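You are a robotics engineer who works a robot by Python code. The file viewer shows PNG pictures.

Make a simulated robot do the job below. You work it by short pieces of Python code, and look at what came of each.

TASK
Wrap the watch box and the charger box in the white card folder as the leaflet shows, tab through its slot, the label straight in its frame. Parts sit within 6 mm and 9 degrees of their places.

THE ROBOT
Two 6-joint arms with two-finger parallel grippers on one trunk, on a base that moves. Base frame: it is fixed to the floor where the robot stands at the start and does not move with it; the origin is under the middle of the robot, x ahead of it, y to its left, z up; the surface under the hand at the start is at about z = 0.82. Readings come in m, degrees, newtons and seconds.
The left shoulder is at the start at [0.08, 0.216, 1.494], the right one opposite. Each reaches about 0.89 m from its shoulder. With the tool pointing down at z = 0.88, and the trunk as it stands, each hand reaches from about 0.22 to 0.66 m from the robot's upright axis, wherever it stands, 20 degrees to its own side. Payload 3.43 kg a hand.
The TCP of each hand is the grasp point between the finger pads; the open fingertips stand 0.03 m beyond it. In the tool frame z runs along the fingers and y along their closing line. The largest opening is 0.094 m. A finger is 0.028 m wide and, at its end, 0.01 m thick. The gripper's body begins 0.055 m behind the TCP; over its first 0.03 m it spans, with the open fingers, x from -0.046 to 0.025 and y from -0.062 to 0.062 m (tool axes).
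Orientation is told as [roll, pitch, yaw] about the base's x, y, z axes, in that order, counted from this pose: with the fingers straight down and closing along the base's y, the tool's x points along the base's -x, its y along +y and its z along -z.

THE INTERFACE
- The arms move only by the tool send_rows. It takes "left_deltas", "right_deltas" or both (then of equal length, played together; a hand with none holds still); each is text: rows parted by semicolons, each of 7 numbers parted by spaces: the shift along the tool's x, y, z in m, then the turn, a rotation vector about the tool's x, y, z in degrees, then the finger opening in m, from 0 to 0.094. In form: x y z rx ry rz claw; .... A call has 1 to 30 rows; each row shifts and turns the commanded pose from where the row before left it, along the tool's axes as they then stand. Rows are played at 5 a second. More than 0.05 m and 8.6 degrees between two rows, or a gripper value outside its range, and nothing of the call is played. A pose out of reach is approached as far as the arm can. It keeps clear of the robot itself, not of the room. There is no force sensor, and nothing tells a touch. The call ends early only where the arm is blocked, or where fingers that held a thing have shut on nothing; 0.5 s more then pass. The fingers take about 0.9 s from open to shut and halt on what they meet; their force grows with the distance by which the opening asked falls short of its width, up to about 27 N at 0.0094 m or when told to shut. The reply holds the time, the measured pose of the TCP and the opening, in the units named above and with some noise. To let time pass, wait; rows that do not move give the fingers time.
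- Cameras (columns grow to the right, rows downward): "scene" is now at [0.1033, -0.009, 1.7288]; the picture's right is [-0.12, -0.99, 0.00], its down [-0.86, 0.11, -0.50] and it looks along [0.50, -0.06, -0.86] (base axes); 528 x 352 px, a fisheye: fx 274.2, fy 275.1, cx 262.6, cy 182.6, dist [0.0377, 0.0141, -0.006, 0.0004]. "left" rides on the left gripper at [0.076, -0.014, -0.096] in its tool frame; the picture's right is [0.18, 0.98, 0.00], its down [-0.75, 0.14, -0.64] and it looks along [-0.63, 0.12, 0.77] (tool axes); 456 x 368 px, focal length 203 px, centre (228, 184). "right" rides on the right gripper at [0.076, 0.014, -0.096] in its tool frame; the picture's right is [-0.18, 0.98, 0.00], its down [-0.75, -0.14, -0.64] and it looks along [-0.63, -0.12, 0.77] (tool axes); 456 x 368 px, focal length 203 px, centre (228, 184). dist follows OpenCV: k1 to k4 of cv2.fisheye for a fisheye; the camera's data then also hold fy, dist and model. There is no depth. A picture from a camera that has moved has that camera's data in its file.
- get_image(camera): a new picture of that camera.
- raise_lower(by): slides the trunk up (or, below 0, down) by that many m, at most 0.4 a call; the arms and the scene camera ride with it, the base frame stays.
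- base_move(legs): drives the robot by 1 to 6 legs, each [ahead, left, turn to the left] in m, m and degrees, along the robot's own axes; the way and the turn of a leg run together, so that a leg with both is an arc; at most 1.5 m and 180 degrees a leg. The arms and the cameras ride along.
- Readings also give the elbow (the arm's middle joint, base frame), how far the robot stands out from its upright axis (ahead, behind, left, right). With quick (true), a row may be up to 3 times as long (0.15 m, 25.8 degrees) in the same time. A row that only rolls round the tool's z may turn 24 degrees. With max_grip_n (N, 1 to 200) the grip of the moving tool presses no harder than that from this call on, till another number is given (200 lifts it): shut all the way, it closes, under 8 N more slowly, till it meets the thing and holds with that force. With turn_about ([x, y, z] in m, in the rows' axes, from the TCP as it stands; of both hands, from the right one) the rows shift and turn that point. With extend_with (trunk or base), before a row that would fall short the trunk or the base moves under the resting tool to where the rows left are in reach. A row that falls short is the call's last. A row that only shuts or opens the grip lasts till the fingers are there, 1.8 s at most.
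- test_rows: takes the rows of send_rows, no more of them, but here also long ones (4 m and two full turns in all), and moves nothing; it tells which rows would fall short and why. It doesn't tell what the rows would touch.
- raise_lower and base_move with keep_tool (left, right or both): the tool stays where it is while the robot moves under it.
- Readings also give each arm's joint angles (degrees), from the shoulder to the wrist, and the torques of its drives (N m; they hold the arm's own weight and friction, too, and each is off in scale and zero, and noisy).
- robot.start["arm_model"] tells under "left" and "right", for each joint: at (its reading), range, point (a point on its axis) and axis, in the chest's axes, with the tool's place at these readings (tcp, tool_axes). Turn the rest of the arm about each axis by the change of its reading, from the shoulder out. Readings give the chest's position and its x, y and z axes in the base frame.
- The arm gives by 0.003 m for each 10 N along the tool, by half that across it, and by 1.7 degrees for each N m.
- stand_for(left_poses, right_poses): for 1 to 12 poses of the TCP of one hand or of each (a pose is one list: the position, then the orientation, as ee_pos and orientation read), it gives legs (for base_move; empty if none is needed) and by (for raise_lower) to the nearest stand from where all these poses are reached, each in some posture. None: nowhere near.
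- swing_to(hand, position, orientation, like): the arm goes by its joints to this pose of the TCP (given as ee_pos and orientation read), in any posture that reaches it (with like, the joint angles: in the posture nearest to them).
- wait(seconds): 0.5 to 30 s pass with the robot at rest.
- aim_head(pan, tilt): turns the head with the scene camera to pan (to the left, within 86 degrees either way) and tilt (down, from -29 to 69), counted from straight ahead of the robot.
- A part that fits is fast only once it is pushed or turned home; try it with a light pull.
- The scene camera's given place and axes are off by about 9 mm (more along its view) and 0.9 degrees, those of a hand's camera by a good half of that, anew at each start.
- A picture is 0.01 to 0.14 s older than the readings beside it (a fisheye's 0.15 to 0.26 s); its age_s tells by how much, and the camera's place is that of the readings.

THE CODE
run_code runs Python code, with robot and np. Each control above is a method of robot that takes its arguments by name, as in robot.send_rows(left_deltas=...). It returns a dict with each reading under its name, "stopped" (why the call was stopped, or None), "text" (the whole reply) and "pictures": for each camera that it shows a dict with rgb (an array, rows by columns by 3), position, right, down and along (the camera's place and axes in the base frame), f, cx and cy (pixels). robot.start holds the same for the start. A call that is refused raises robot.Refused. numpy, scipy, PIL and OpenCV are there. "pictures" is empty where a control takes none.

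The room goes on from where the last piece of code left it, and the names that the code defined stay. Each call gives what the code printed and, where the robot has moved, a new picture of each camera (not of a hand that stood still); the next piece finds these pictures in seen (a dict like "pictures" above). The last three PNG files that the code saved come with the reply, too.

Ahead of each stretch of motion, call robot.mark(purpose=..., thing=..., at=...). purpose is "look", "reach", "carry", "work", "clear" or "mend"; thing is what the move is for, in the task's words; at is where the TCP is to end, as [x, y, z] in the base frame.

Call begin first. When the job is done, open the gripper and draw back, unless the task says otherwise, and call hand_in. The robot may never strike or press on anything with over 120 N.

Request:
begin()

```text
The code runs in /workdir/runs/start0.
time: 0.0
left_ee_pos: [0.5561, 0.2285, 1.0351]
left_orientation: [0.1, 0.0, 0.0]
left_finger_gap: 0.0939
left_joint angles: [1.6, 21.0, 0.0, 88.6, 0.0, -109.6, -1.6]
left_joint torques: [0.39, 15.02, 0.24, 7.21, -0.09, 0.12, -0.04]
left_elbow: [0.2418, 0.2201, 1.1705]
right_ee_pos: [0.5708, -0.2853, 1.0747]
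right_orientation: [0.0, 0.1, -0.1]
right_finger_gap: 0.0937
right_joint angles: [8.1, 25.7, 0.0, 88.4, 0.0, -114.1, -8.1]
right_joint torques: [0.76, 17.45, -0.82, 7.07, 0.03, 0.13, -0.04]
right_elbow: [0.2687, -0.243, 1.1835]
trunk travel left (down, up): [-0.826, 0.014]
robot x, y, heading: [-0.0011, 0.0, 0.0]
stands out: [0.617, 0.332, 0.304, 0.347]
chest position: [-0.0005, -0.0001, 1.4931]
chest axes: [[1.0, 0.0, -0.0003], [0.0, 1.0, 0.0], [0.0003, 0.0, 1.0]]
head pan, tilt: [-7.0, 59.8]
at 0 s; pictures: scene, right, left
```

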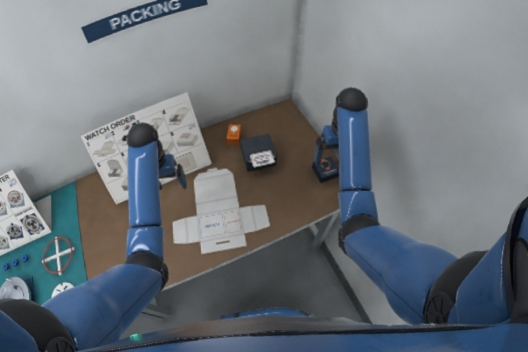

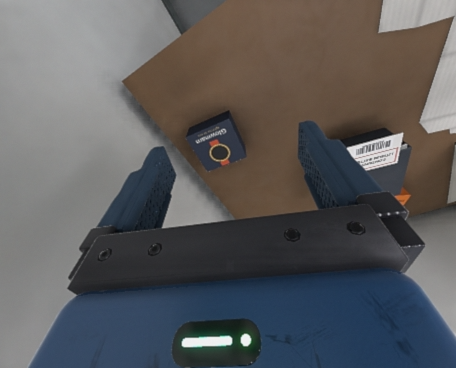

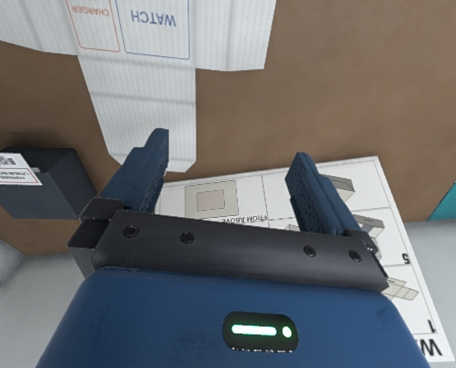

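```python
from PIL import Image
import cv2, json
print(robot.start.keys())
for k,v in robot.start['pictures'].items():
    print(k,{a:(b if a!='rgb' else b.shape) for a,b in v.items()})
print(robot.start['arm_model'])
def up(p,name,box=None,s=3):
    im=Image.fromarray(p['rgb'] if isinstance(p,dict) else p)
    if box: im=im.crop(box)
    im=im.resize((im.width*s,im.height*s),Image.LANCZOS); im.save(name)
p=robot.get_image(camera='scene')
print(p.keys())
p=p['pictures']['scene']
up(p,'a.png',None,3)
up(p,'b.png',(70,80,230,220),7)
up(p,'c.png',(160,110,350,270),6)
```

```text
dict_keys(['stopped', 'text', 'time', 'left_ee_pos', 'left_orientation', 'left_finger_gap', 'left_joint angles', 'left_joint torques', 'left_elbow', 'right_ee_pos', 'right_orientation', 'right_finger_gap', 'right_joint angles', 'right_joint torques', 'right_elbow', 'trunk travel left (down, up)', 'robot x, y, heading', 'stands out', 'chest position', 'chest axes', 'head pan, tilt', 'pictures', 'arm_model'])
scene {'position': array([ 0.1033, -0.009 ,  1.7288]), 'right': array([-0.1224, -0.9925,  0.    ]), 'down': array([-0.8577,  0.1057, -0.5031]), 'along': array([ 0.4993, -0.0616, -0.8642]), 'f': 274.2, 'cx': 262.6, 'cy': 182.6, 'fy': 275.1, 'dist': array([ 0.0377,  0.0141, -0.006 ,  0.0004]), 'model': 'fisheye', 'age_s': 0.219, 'rgb': (352, 528, 3)}
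right {'position': array([ 0.4959, -0.2695,  1.1703]), 'right': array([ 1.848e-01,  9.828e-01, -2.000e-04]), 'down': array([ 0.7545, -0.1418,  0.6408]), 'along': array([ 0.6298, -0.1186, -0.7677]), 'f': 203.1, 'cx': 228.0, 'cy': 184.0, 'age_s': 0.047, 'rgb': (368, 456, 3)}
left {'position': array([0.4796, 0.2159, 1.1328]), 'right': array([-1.846e-01,  9.828e-01, -4.000e-04]), 'down': array([0.7535, 0.1417, 0.642 ]), 'along': array([ 0.631 ,  0.1182, -0.7667]), 'f': 203.1, 'cx': 228.0, 'cy': 184.0, 'age_s': 0.028, 'rgb': (368, 456, 3)}
{'left': {'at': [1.61, 20.96, 0.0, 88.63, 0.0, -109.59, -1.61], 'range': [[-107.0, 107.0], [-66.0, 124.0], [0.0, 0.0], [2.0, 147.0], [-164.0, 164.0], [-115.0, 115.0], [-172.0, 172.0]], 'point': [[0.0796, 0.2157, 0.1021], [0.0796, 0.2156, 0.0002], [0.1185, 0.2167, -0.1013], [0.2438, 0.2203, -0.3249], [0.3519, 0.2233, -0.3257], [0.5553, 0.229, -0.2533], [0.5553, 0.229, -0.3233]], 'axis': [[-0.0003, 0.0, 1.0], [0.0281, -0.9996, 0.0], [0.0, 0.0, 0.0], [0.0281, -0.9996, 0.0], [-0.9417, -0.0265, -0.3355], [0.0282, -0.9996, 0.0], [-0.0002, 0.0, 1.0]], 'slides': [False, False, False, False, False, False, False], 'tcp': [0.5553, 0.229, -0.4583], 'tool_axes': [[-1.0, 0.0, -0.0002], [0.0, 1.0, 0.0], [0.0002, 0.0, -1.0]]}, 'right': {'at': [8.05, 25.7, 0.0, 88.37, 0.0, -114.07, -8.05], 'range': [[-107.0, 107.0], [-66.0, 124.0], [0.0, 0.0], [2.0, 147.0], [-164.0, 164.0], [-115.0, 115.0], [-172.0, 172.0]], 'point': [[0.0796, -0.2156, 0.1021], [0.0796, -0.2156, 0.0002], [0.1263, -0.2222, -0.0977], [0.2683, -0.2423, -0.3102], [0.3752, -0.2574, -0.3026], [0.5704, -0.285, -0.2144], [0.5704, -0.285, -0.2844]], 'axis': [[0.0003, 0.0, -1.0], [-0.14, -0.9901, 0.0], [0.0, 0.0, 0.0], [-0.14, -0.9901, 0.0], [0.9039, -0.1279, 0.4081], [-0.1401, -0.9901, 0.0], [0.0002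, -0.0001, -1.0]], 'slides': [False, False, False, False, False, False, False], 'tcp': [0.5704, -0.285, -0.4194], 'tool_axes': [[-1.0, 0.0, -0.0002], [0.0, 1.0, -0.0001], [0.0002, -0.0001, -1.0]]}}
dict_keys(['stopped', 'text', 'taken', 'pictures'])
at 0 s; pictures: a.png, b.png, c.png
```

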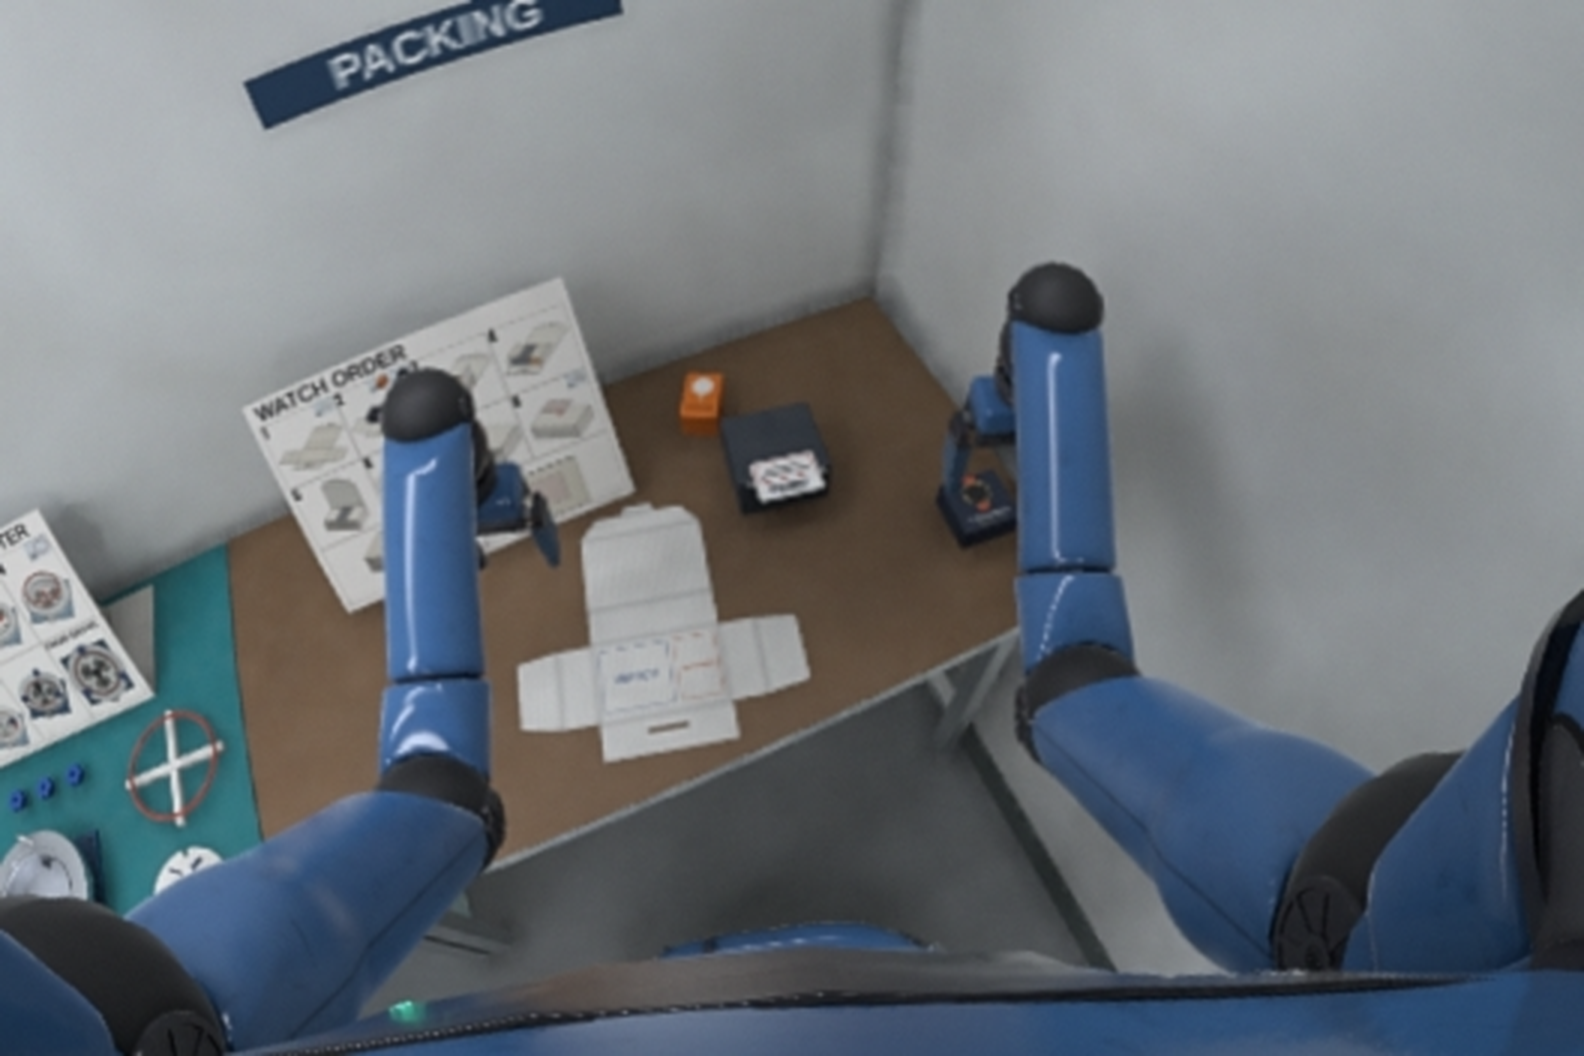

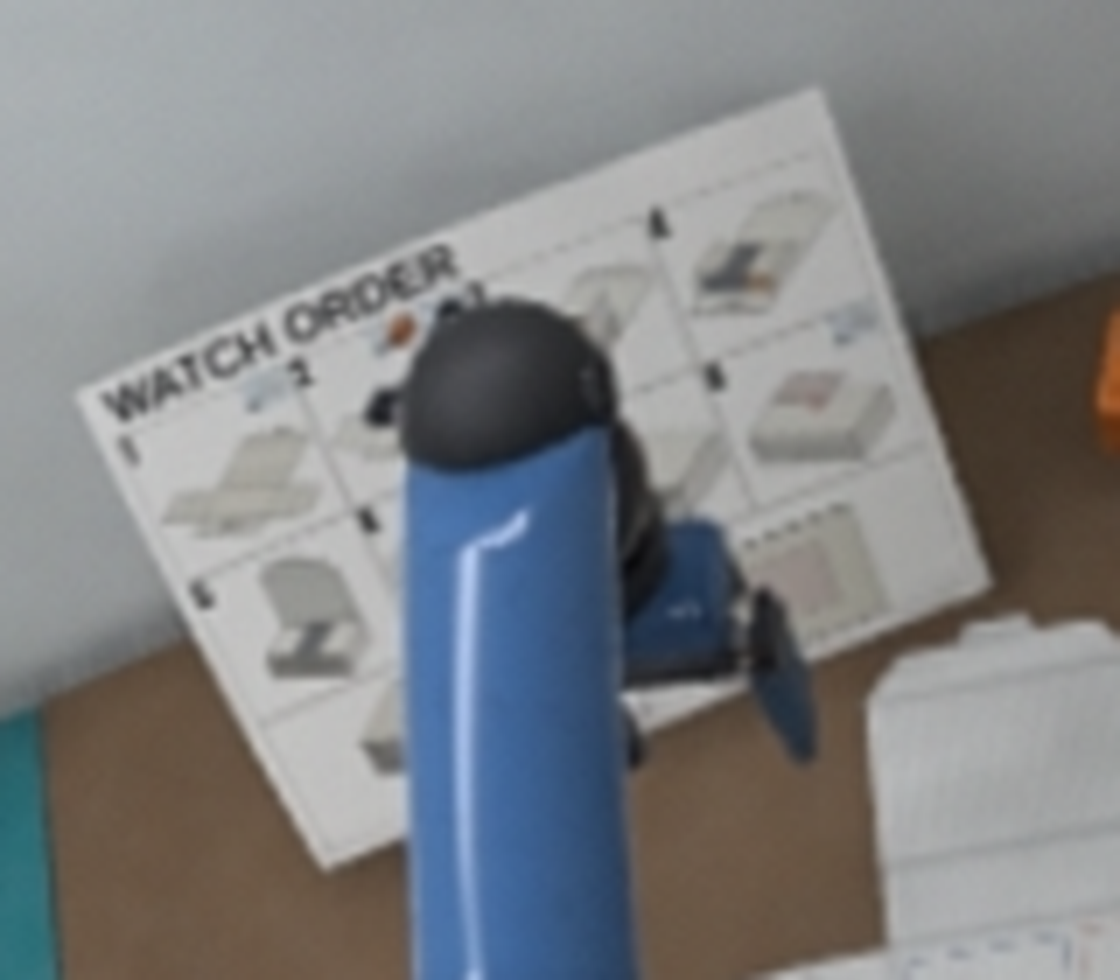

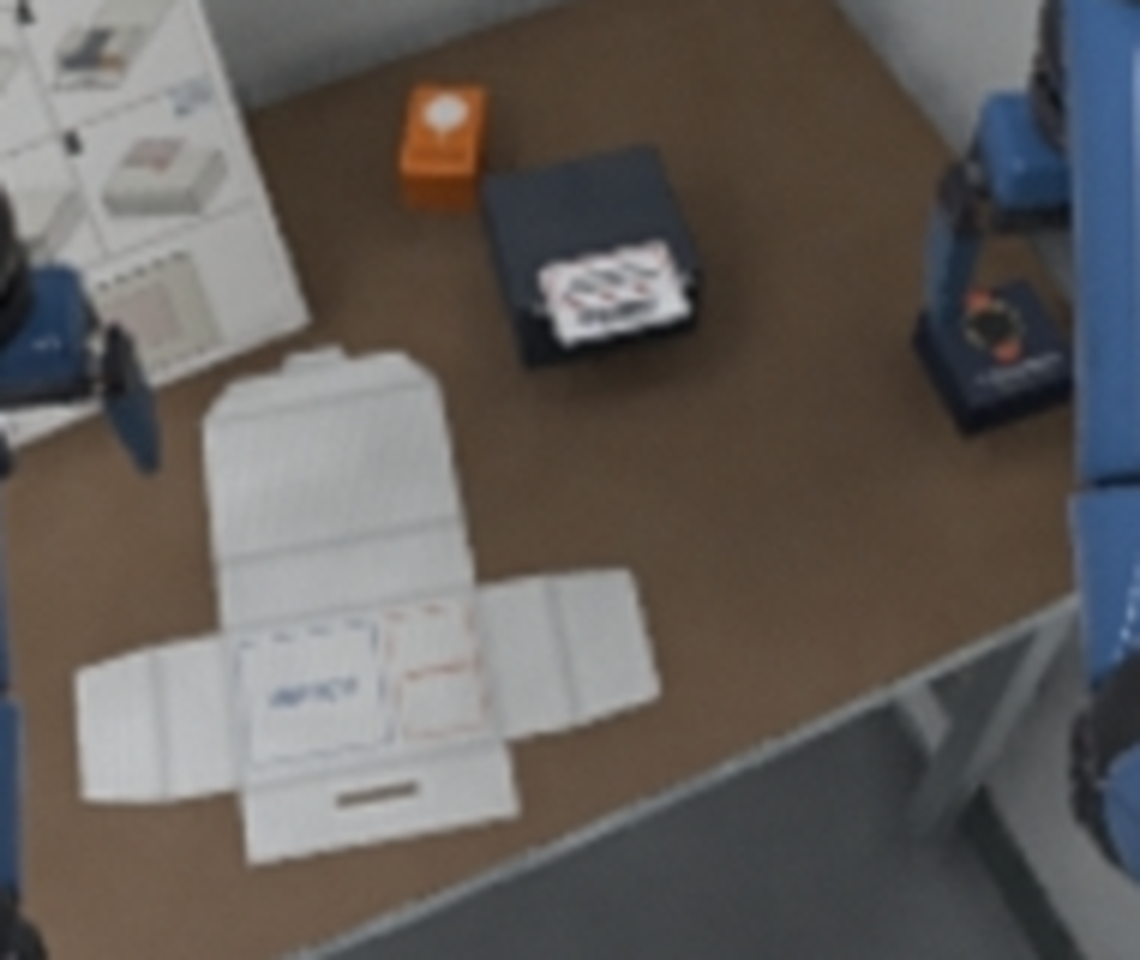

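```python
from scipy.spatial.transform import Rotation as Rot
def camR(p): return np.array([p['right'],p['down'],p['along']],float).T
def proj(p,P):
    P=np.asarray(P,float); q=(P-np.array(p['position']))@camR(p)
    if p.get('model')=='fisheye':
        r=np.hypot(q[...,0],q[...,1]); th=np.arctan2(r,q[...,2]); k=p['dist']
        td=th*(1+k[0]*th**2+k[1]*th**4+k[2]*th**6+k[3]*th**8); s=td/np.maximum(r,1e-12)
        return np.stack([p['cx']+p['f']*q[...,0]*s,p['cy']+p['fy']*q[...,1]*s],-1)
    z=np.where(q[...,2]>1e-4,q[...,2],1e-4)
    return np.stack([p['cx']+p['f']*q[...,0]/z,p['cy']+p['f']*q[...,1]/z],-1)
def ray(p,u,v):
    if p.get('model')=='fisheye':
        x=(u-p['cx'])/p['f'];y=(v-p['cy'])/p['fy'];td=np.hypot(x,y);th=td;k=p['dist']
        for i in range(20): th=td/(1+k[0]*th**2+k[1]*th**4+k[2]*th**6+k[3]*th**8)
        d=np.array([x/td*np.sin(th),y/td*np.sin(th),np.cos(th)])
    else: d=np.array([(u-p['cx'])/p['f'],(v-p['cy'])/p['f'],1])
    d=camR(p)@d; return d/np.linalg.norm(d)
def hit(p,u,v,z):
    d=ray(p,u,v);o=np.array(p['position']);return o+d*(z-o[2])/d[2]
def tri(obs):
    A=np.zeros((3,3));b=np.zeros(3)
    for p,u,v in obs:
        d=ray(p,u,v);M=np.eye(3)-np.outer(d,d);A+=M;b+=M@np.array(p['position'])
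    X=np.linalg.solve(A,b); return X,[np.round(proj(p,X)-[u,v],1) for p,u,v in obs]
def grab(cam,n=6):
    ps=[robot.get_image(camera=cam)['pictures'][cam] for i in range(n)]
    p=dict(ps[-1]); p['rgb']=np.clip(np.mean([q['rgb'].astype(float) for q in ps],0)+.5,0,255).astype(np.uint8)
    for k in ['position','right','down','along']: p[k]=np.mean([q[k] for q in ps],0)
    return p
def plane_view(p,O,U,V,w,h,res):
    # image col along U, row along V
    a,b=np.meshgrid(np.arange(int(w/res))*res,np.arange(int(h/res))*res)
    P=np.array(O)+a[...,None]*np.array(U)+b[...,None]*np.array(V)
    uv=proj(p,P).astype(np.float32)
    return cv2.remap(p['rgb'],uv[...,0],uv[...,1],cv2.INTER_CUBIC)
def ortho(p,z,x0,x1,y0,y1,res=0.0007,name=None,grid=0.05):
    im=plane_view(p,[x1,y1,z],[0,-1,0],[-1,0,0],y1-y0,x1-x0,res).copy()
    if grid:
        ov=im.copy()
        for x in np.arange(np.ceil(x0/grid)*grid,x1,grid):
            r=int(round((x1-x)/res));cv2.line(ov,(0,r),(im.shape[1],r),(0,255,0),1);cv2.putText(im,'%.2f'%x,(2,r-2),0,0.45,(255,255,0),1);cv2.putText(ov,'%.2f'%x,(2,r-2),0,0.45,(255,255,0),1)
        for y in np.arange(np.ceil(y0/grid)*grid,y1,grid):
            c=int(round((y1-y)/res));cv2.line(ov,(c,0),(c,im.shape[0]),(0,255,0),1);cv2.putText(im,'%.2f'%y,(c+2,12),0,0.45,(255,255,0),1);cv2.putText(ov,'%.2f'%y,(c+2,12),0,0.45,(255,255,0),1)
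        im=cv2.addWeighted(im,0.7,ov,0.3,0)
    if name: Image.fromarray(im).save(name)
    return im
S0=grab('scene',10);L0=grab('left',10);R0=grab('right',10)
ortho(S0,0.82,0.25,0.9,-0.5,0.5,0.0008,'a.png')
up(L0['rgb'][::-1,::-1].copy(),'b.png');up(R0['rgb'][::-1,::-1].copy(),'c.png')
```

```text
at 0 s; pictures: a.png, b.png, c.png
```

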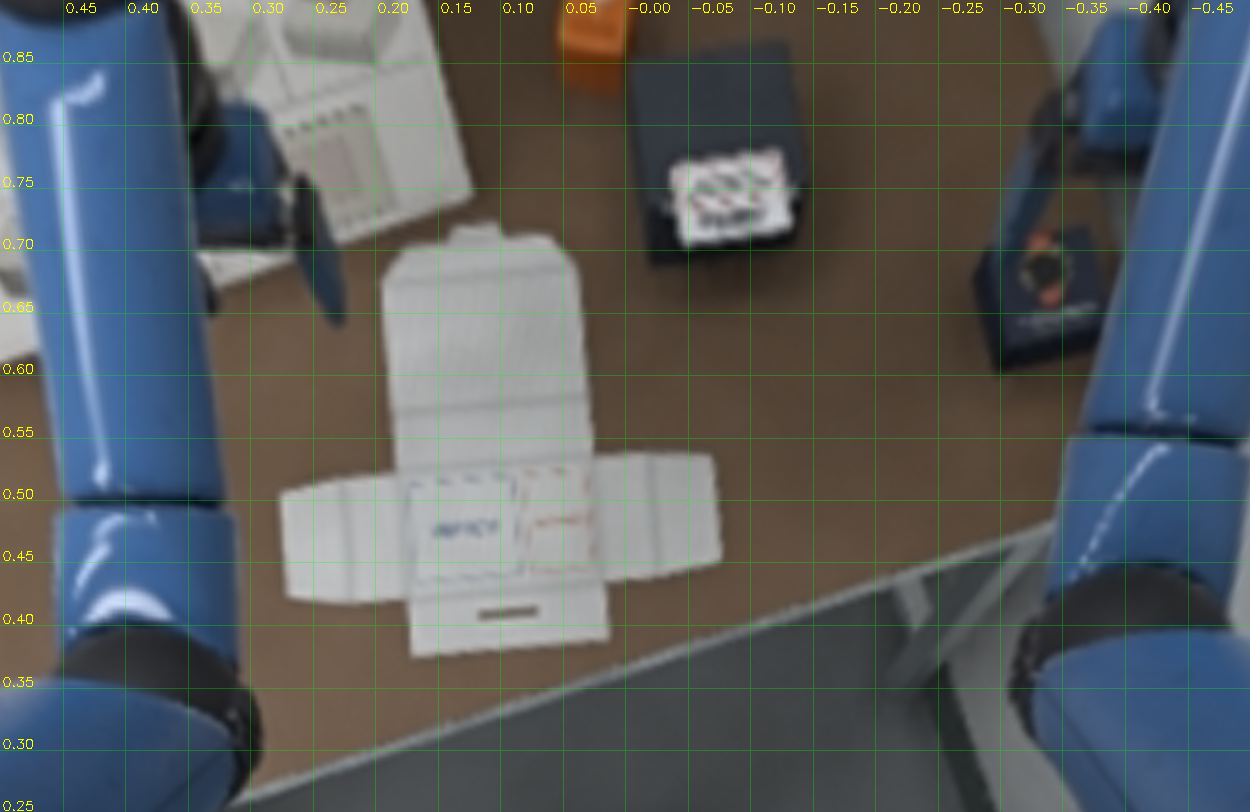

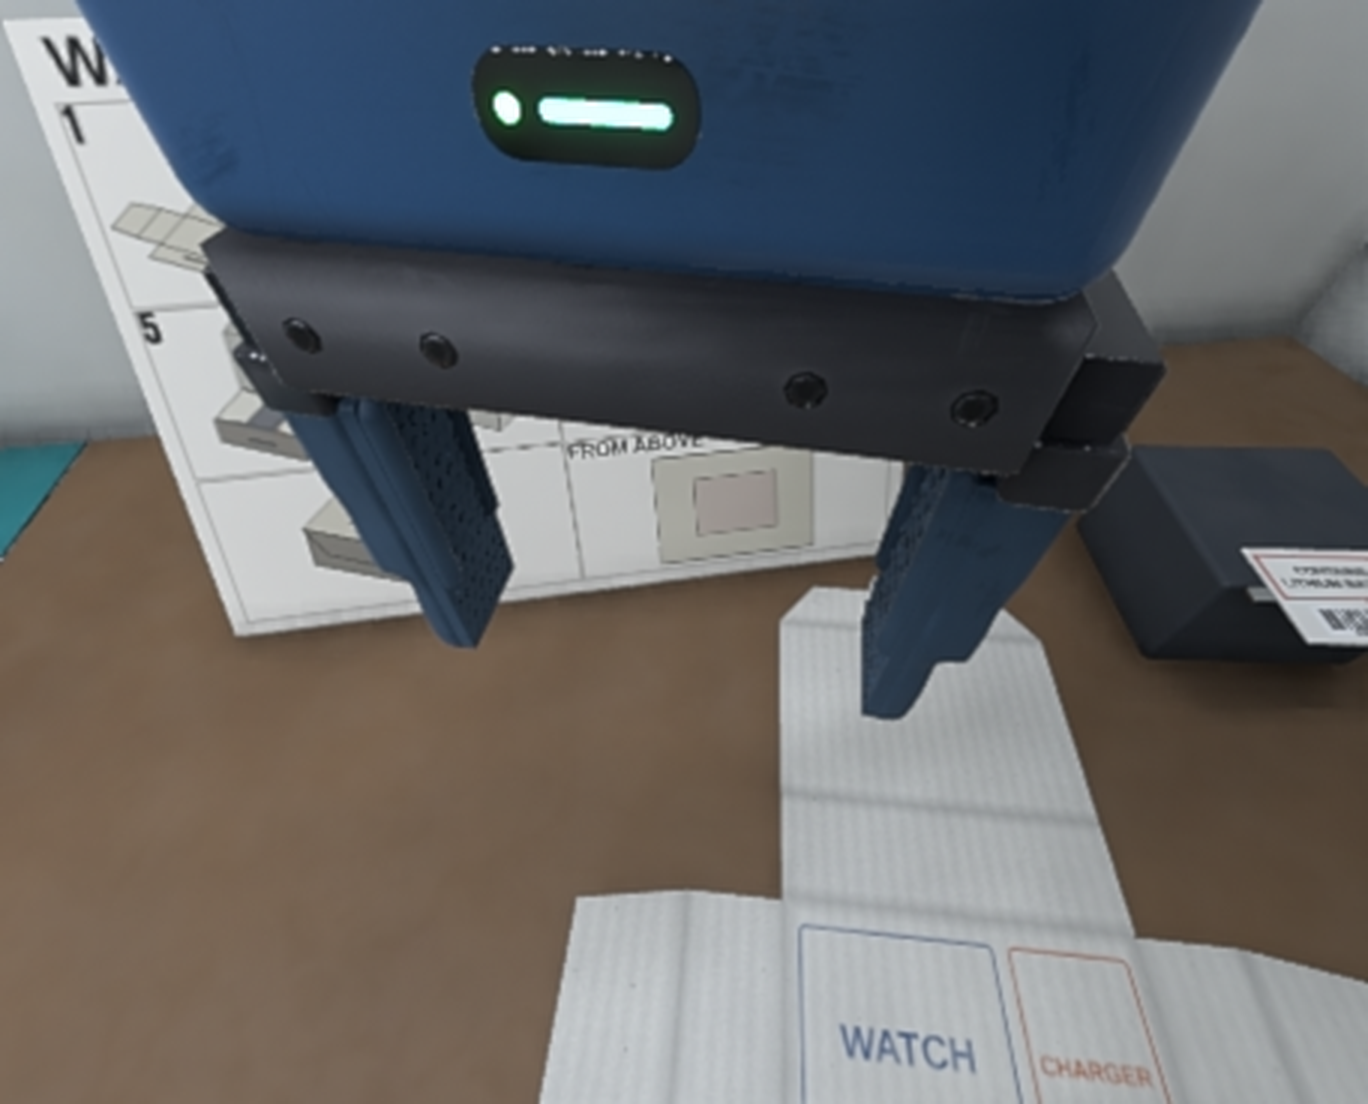

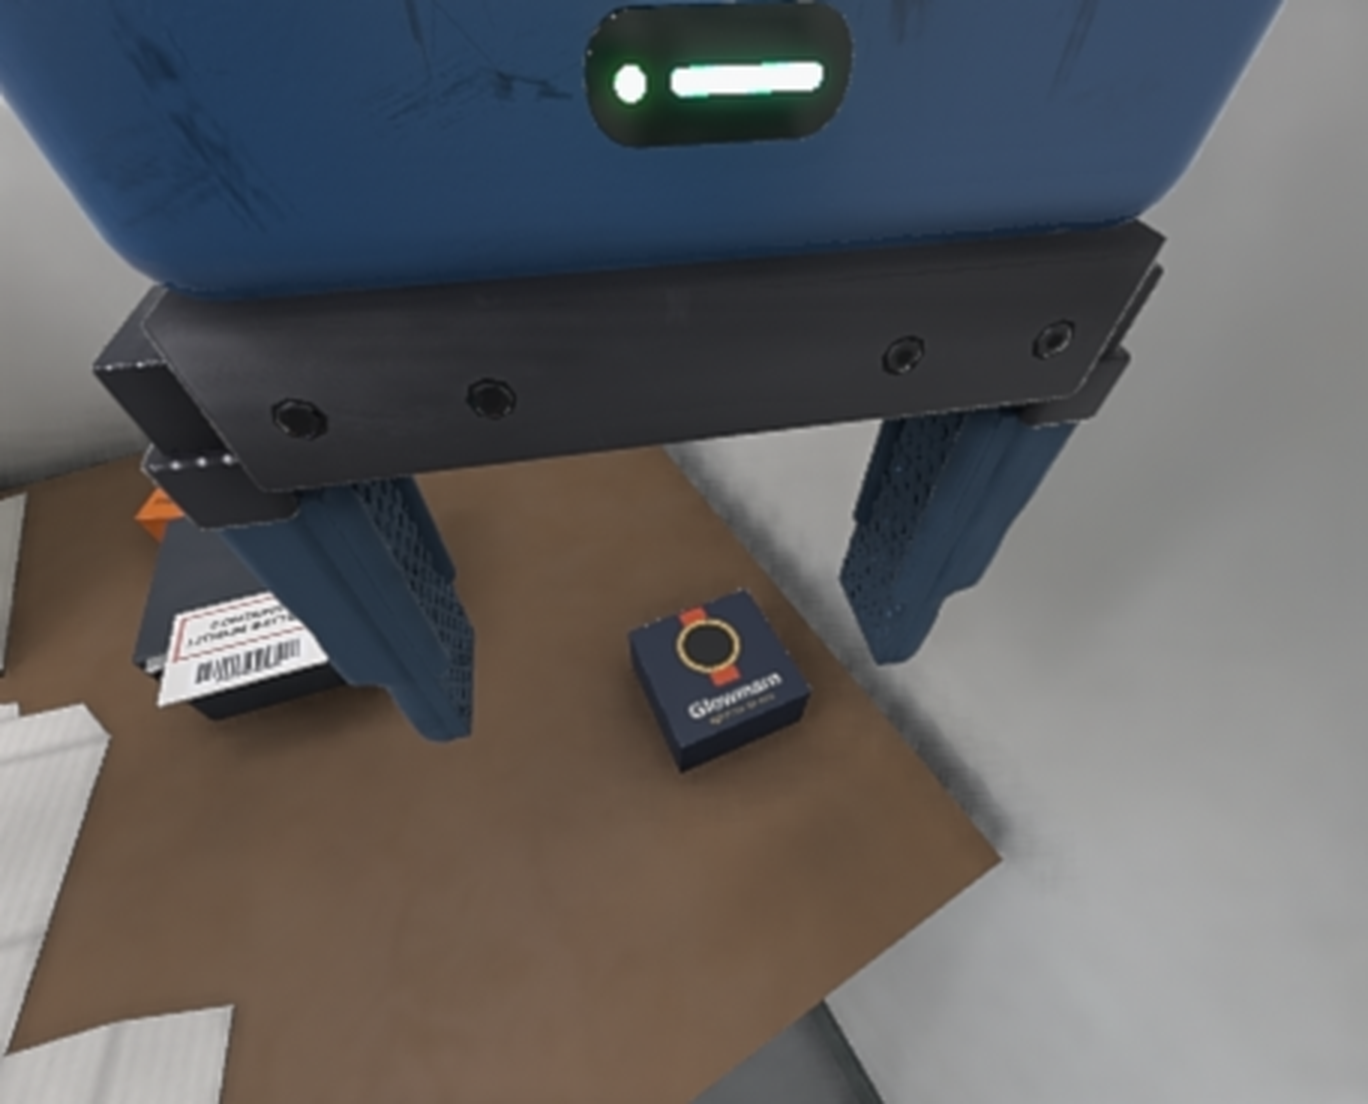

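```python
def fl(u,v,s=3): return (455-((u+.5)/s-.5),367-((v+.5)/s-.5))
def sc(u,v,s=3,o=(0,0)): return ((u+.5)/s-.5+o[0],(v+.5)/s-.5+o[1])
print('BL',tri([(S0,*sc(351,613)),(L0,*fl(237,635))]))
print('TL',tri([(S0,*sc(243,408)),(L0,*fl(5,20))]))
print('BR',hit(S0,*sc(635,491),0.82))
print('lflap far corner',tri([(S0,*sc(77,671,6,(160,110))),(L0,*fl(577,898))]))
print('rflap far corner',tri([(S0,*sc(632,569,6,(160,110))),(R0,*fl(233,1005))]))
print('lid corner R',tri([(S0,*sc(441,383,6,(160,110))),(R0,*fl(109,737)),(L0,*fl(1042,641))]))
print('lid corner R',tri([(R0,*fl(109,737)),(L0,*fl(1042,641))]))
print('label near left',tri([(R0,*fl(160,705)),(L0,*fl(1308,642))]))
print('label far left',tri([(R0,*fl(175,616)),(L0,*fl(1241,548))]))
print('watch near left top',tri([(R0,*fl(678,740)),(S0,*sc(965,395,6,(160,110)))]))
print('watch near left bot',tri([(R0,*fl(682,772)),(S0,*sc(965,437,6,(160,110)))]))
AM=robot.start['arm_model']
R0T=np.diag([-1.,1,-1])
def RfromO(o): return Rot.from_euler('xyz',o,degrees=True).as_matrix()@R0T
def OfromR(R): return Rot.from_matrix(R@R0T.T).as_euler('xyz',degrees=True)
def fk(h,q,all_=False):
    m=AM[h];R=np.eye(3);t=np.zeros(3);pts=[]
    for i in range(7):
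        pts.append(R@np.array(m['point'][i])+t)
        a=np.array(m['axis'][i])
        if np.linalg.norm(a)<.5: continue
        Ri=Rot.from_rotvec(a/np.linalg.norm(a)*np.radians(q[i]-m['at'][i])).as_matrix();p=np.array(m['point'][i])
        t=t+R@(p-Ri@p);R=R@Ri
    P=R@np.array(m['tcp'])+t;RR=R@np.array(m['tool_axes']).T
    return (P,RR,pts) if all_ else (P,RR)
print(fk('left',AM['left']['at']))
print([m for m in dir(robot) if not m.startswith('_')])
import time
```

```text
BL (array([0.62988952, 0.54142304, 0.78508425]), [array([-0.6, -1.8]), array([ 0.1, -4.1])])
TL (array([0.76068904, 0.57119551, 1.07632062]), [array([ 0.8, -1.3]), array([ 4.2, -2. ])])
BR [0.74303734 0.12118371 0.82      ]
lflap far corner (array([0.53267356, 0.28799222, 0.76326106]), [array([ 1.2, -0.5]), array([ 3.2, -0.8])])
rflap far corner (array([ 0.5476993 , -0.06870179,  0.81045832]), [array([-1. , -1.7]), array([-2.2, -5.1])])
lid corner R (array([0.70053074, 0.03897111, 0.81636888]), [array([-0.9, -3. ]), array([-0.7, -2.5]), array([-0.7, -4.4])])
lid corner R (array([0.70586334, 0.04041805, 0.81926369]), [array([0.1, 0.9]), array([ 0. , -0.9])])
label near left (array([ 0.67682825, -0.04018239,  0.89004214]), [array([0.1, 0.8]), array([-0. , -0.9])])
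label far left (array([ 0.73134294, -0.03063782,  0.89140589]), [array([0.2, 0.8]), array([ 0.1, -0.8])])
watch near left top (array([ 0.62613787, -0.29540398,  0.84022079]), [array([-2.1, -2.4]), array([-0.9, -1. ])])
watch near left bot (array([ 0.62022811, -0.29908382,  0.79968911]), [array([-3.3, -3.3]), array([-1.4, -1.5])])
(array([ 0.5553,  0.229 , -0.4583]), array([[-1.e+00,  0.e+00,  2.e-04],
       [ 0.e+00,  1.e+00,  0.e+00],
       [-2.e-04,  0.e+00, -1.e+00]]))
['Refused', 'start']
at 0 s; pictures: none, as the robot has not moved
```

```python
from scipy.spatial.transform import Slerp
from scipy.optimize import least_squares
np.set_printoptions(precision=4,suppress=True,linewidth=160)
last=robot.start
CMD={h:(np.array(last[h+'_ee_pos'],float),RfromO([0,0,0]),0.094) for h in('left','right')}
def seg(P0,R0_,g0,P1,R1,g1,v=0.035,w=7.0,n=None,ease=True):
    ang=np.degrees(np.linalg.norm(Rot.from_matrix(R0_.T@R1).as_rotvec()));d=np.linalg.norm(P1-P0)
    if n is None: n=max(1,int(np.ceil(max(d/v,ang/w)*(1.2 if ease else 1))))
    t=np.arange(1,n+1)/n
    s=(t-0.2*np.sin(2*np.pi*t)/(2*np.pi)) if ease else t
    rv=Rot.from_matrix(R0_.T@R1).as_rotvec()
    return [(P0+(P1-P0)*a,R0_@Rot.from_rotvec(rv*a).as_matrix(),g0+(g1-g0)*a) for a in s]
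def path(h,wps,start=None):
    cur=start or CMD[h];out=[]
    for wp in wps:
        P=np.array(wp['p'],float) if wp.get('p') is not None else cur[0]
        R=wp['R'] if 'R' in wp else (RfromO(wp['o']) if 'o' in wp else cur[1]);g=wp.get('g',cur[2])
        out+=seg(*cur,P,R,g,wp.get('v',0.035),wp.get('w',7.5),wp.get('n'),wp.get('ease',True));cur=out[-1]
    return out
def rows(h,poses,start=None):
    P,R,g=start or CMD[h];out=[]
    for P1,R1,g1 in poses:
        d=R.T@(P1-P);rv=np.degrees(Rot.from_matrix(R.T@R1).as_rotvec())
        out.append('%.5f %.5f %.5f %.4f %.4f %.4f %.4f'%(*d,*rv,min(max(g1,0),0.094)));P,R=P1,R1
    return '; '.join(out)
def test(left=None,right=None):
    kw={}
    n=max(len(x) for x in(left,right) if x)
    for h,ps in(('left',left),('right',right)):
        if ps: kw[h+'_deltas']=rows(h,ps+[ps[-1]]*(n-len(ps)))
    print(robot.test_rows(**kw)['text'])
LOG=[]
def show(r,hs=('left','right')):
    for h in hs:
        P=np.array(r[h+'_ee_pos']);R=RfromO(r[h+'_orientation'])
        print(h,P,np.array(r[h+'_orientation']),'gap',r[h+'_finger_gap'],'| err mm',np.round((P-CMD[h][0])*1000,1),'deg',np.round(np.degrees(Rot.from_matrix(R@CMD[h][1].T).as_rotvec()),2))
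        print('   q',np.array(r[h+'_joint angles']),'tq',np.array(r[h+'_joint torques']))
    print('t',r['time'],'stopped',r['stopped'],'chest',np.array(r['chest position']))
def play(left=None,right=None,**k):
    global last
    n=max(len(x) for x in(left,right) if x);D={h:ps+[ps[-1]]*(n-len(ps)) for h,ps in(('left',left),('right',right)) if ps}
    for i in range(0,n,30):
        kw={h+'_deltas':rows(h,ps[i:i+30]) for h,ps in D.items()}
        r=robot.send_rows(**kw,**k);last=r
        for h,ps in D.items(): CMD[h]=ps[i:i+30][-1]
        LOG.append(({h:CMD[h] for h in CMD},{a:b for a,b in r.items() if a!='pictures'}))
        if r['stopped']:
            print('STOPPED',r['text']);break
    show(r,list(D));return r
CAMT={'left':np.array([0.076,-0.014,-0.096]),'right':np.array([0.076,0.014,-0.096])}
for h,p in(('left',L0),('right',R0)):
    print(h,np.array(p['position'])-R0T@CAMT[h],CMD[h][0])
ps=np.array([robot.get_image(camera='left')['pictures']['left']['position'] for i in range(10)]);print(ps.std(0),ps.mean(0))
print(robot.get_image(camera='left')['text'])
Ra=RfromO([0,-33,12]);Pa=np.array([0.50,0.255,1.10])-Ra@CAMT['left']
Rb=RfromO([0,-57,12]);Pb=np.array([0.51,0.26,1.085])-Rb@CAMT['left']
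print(Pa,Pb)
test(left=path('left',[dict(p=Pa,R=Ra),dict(p=Pb,R=Rb)]))
```

```text
left [0.5556 0.2299 1.0368] [0.5561 0.2285 1.0351]
right [ 0.5719 -0.2835  1.0743] [ 0.5708 -0.2853  1.0747]
[0. 0. 0.] [0.4796 0.2159 1.1328]
taken
[0.6106 0.2928 1.0609] [0.6263 0.299  1.0965]
every row is in reach
at 0 s; pictures: scene
```

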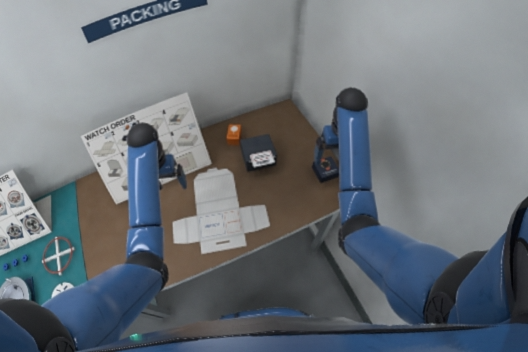

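```python
Ra=RfromO([0,-36,14]);Pa=np.array([0.50,0.255,1.10])-Ra@CAMT['left']
robot.mark(purpose='look',thing='leaflet',at=Pa.tolist())
r=play(left=path('left',[dict(p=Pa,R=Ra)]))
L1=grab('left',10)
up(L1['rgb'][::-1,::-1].copy(),'a.png',(0,120,456,368),4)
print(L1['position'],Pa+Ra@CAMT['left'])
```

```text
left [0.6109 0.2966 1.0673] [ -0.1 -36.   14.1] gap 0.0939 | err mm [-0.1 -0.5  0.3] deg [-0.08 -0.02  0.04]
   q [  7.2  11.6   0.  100.9  -4.1 -76.7   6.5] tq [ 0.04 12.86  0.18  7.47 -0.18  0.88 -0.09]
t 1.9 stopped None chest [-0.0007  0.      1.4931]
[0.5001 0.2539 1.101 ] [0.5   0.255 1.1  ]
at 2 s; pictures: scene, left, a.png
```

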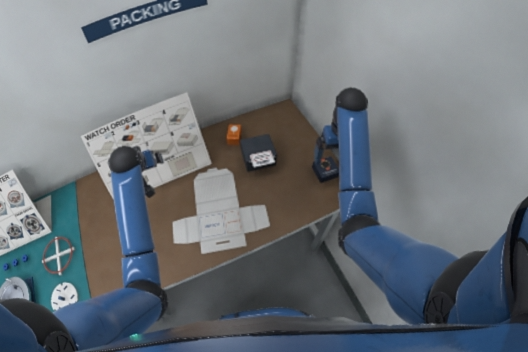

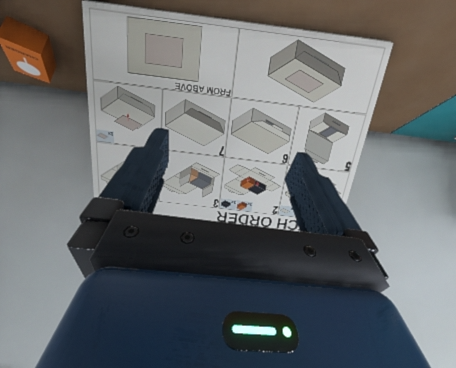

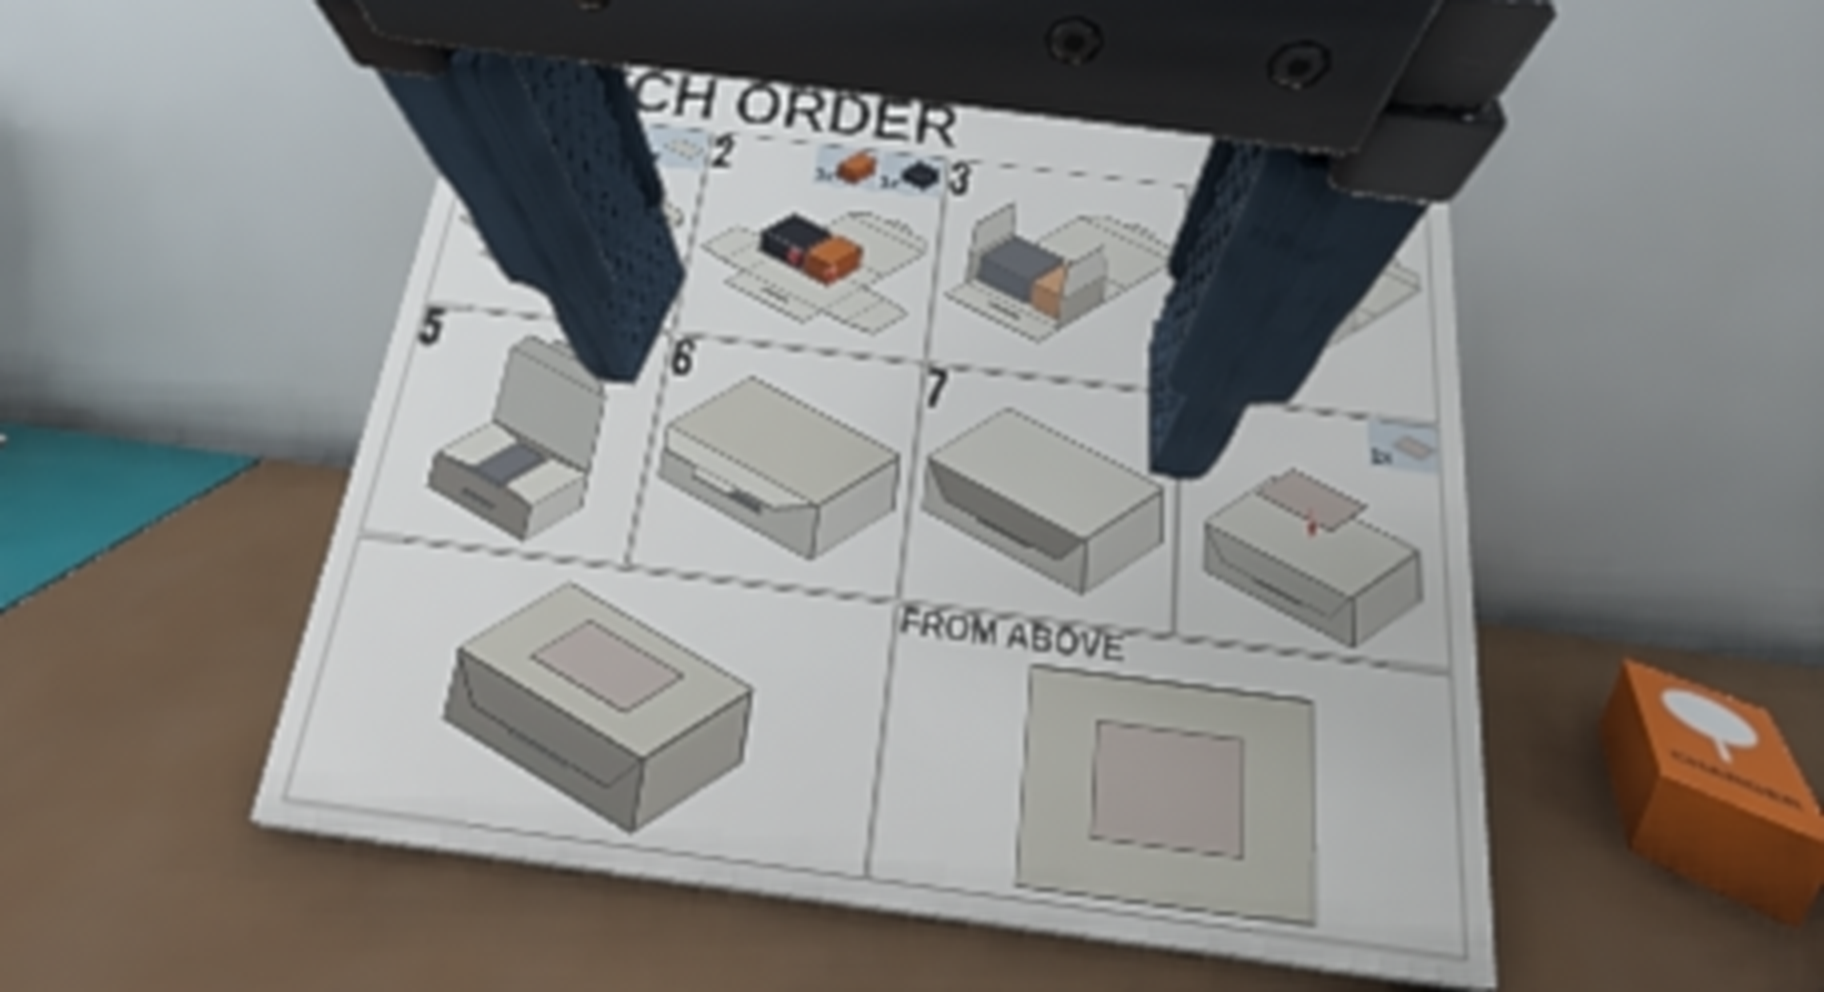

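```python
im=L1['rgb'][::-1,::-1].copy()
up(im,'a.png',(100,195,300,275),9)
up(im,'b.png',(165,150,305,210),12)
S1=grab('scene',16)
up(S1,'c.png',(120,90,240,190),12)
```

```text
at 2 s; pictures: a.png, b.png, c.png
```

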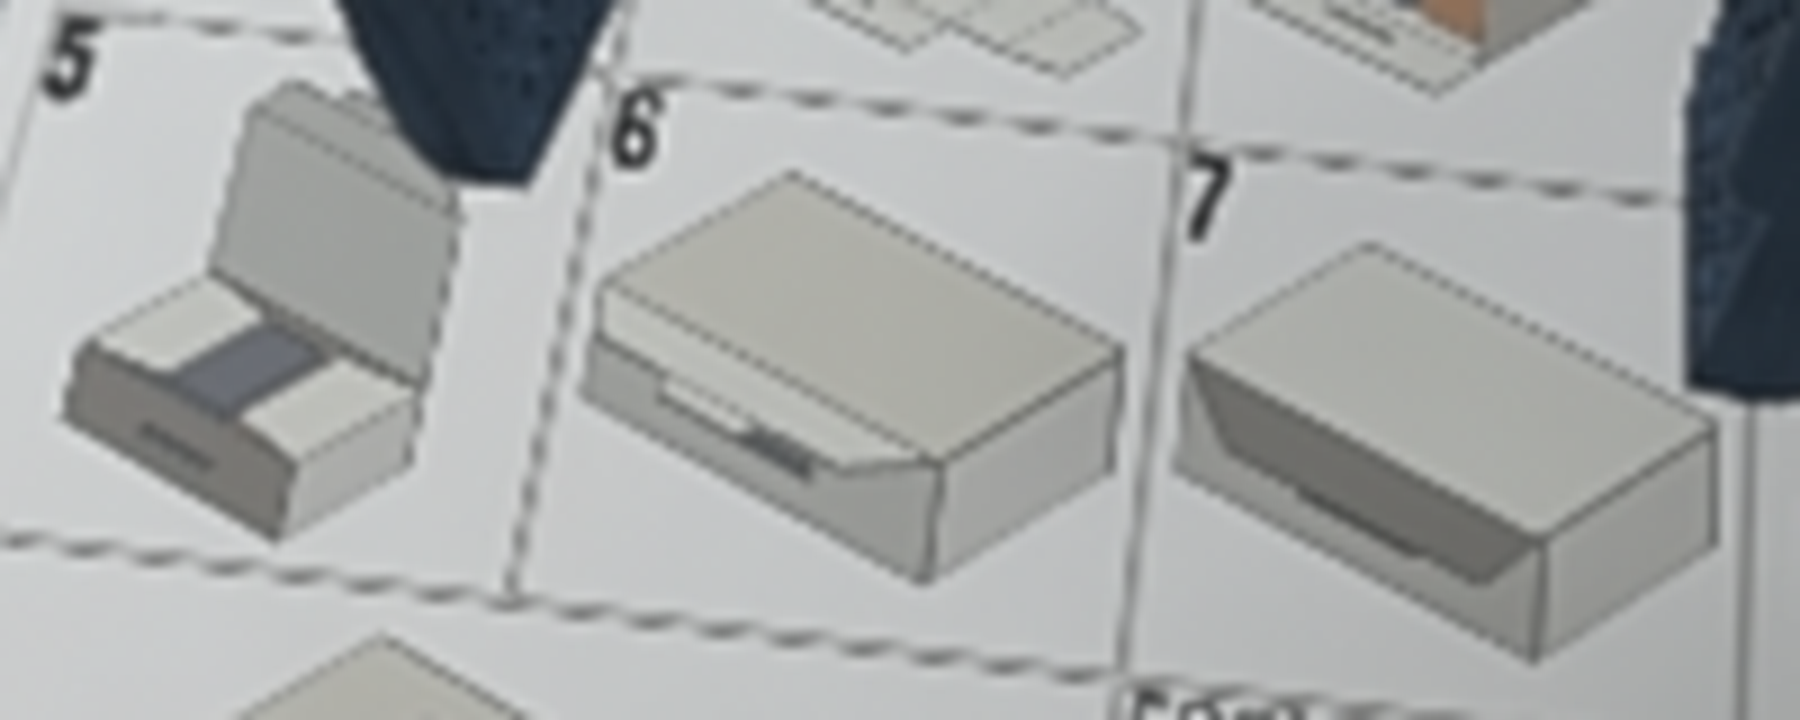

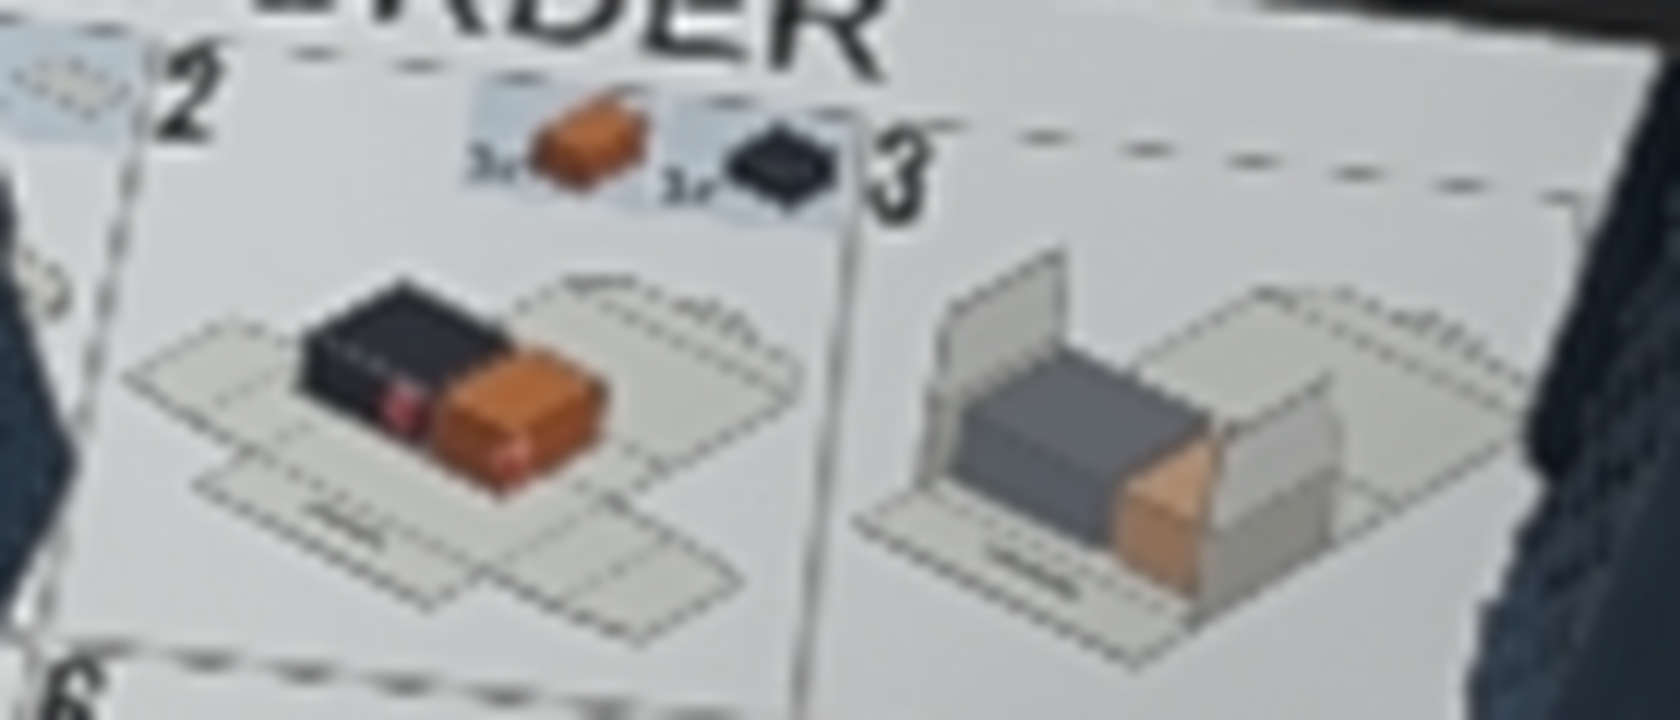

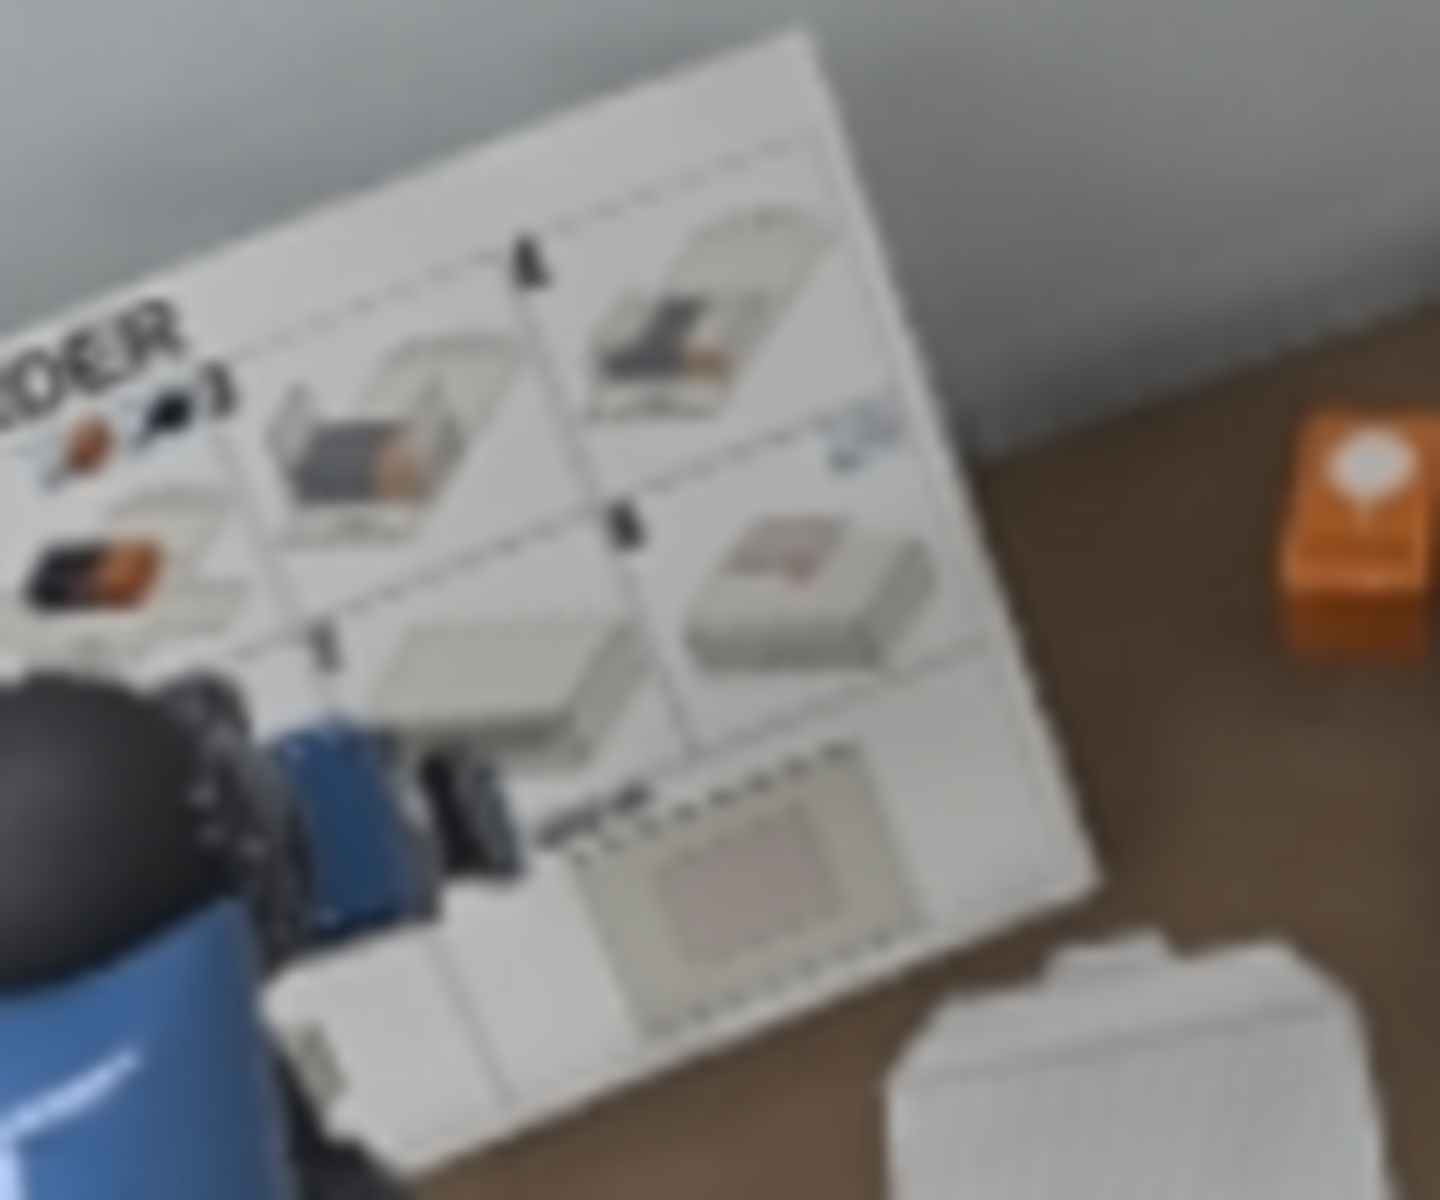

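```python
a=ortho(L0,0.82,0.42,0.78,-0.1,0.32,0.0004,'a.png',0.02)
b=ortho(R0,0.82,0.42,0.78,-0.1,0.32,0.0004,'b.png',0.02)
im=np.hstack([cv2.resize(L1['rgb'][115:235,80:200],None,fx=7,fy=7,interpolation=cv2.INTER_CUBIC),cv2.resize(L1['rgb'][135:255,270:390],None,fx=7,fy=7,interpolation=cv2.INTER_CUBIC)])
Image.fromarray((255*(im/255.)**0.6).astype(np.uint8)).save('c.png')
```

```text
at 2 s; pictures: a.png, b.png, c.png
```

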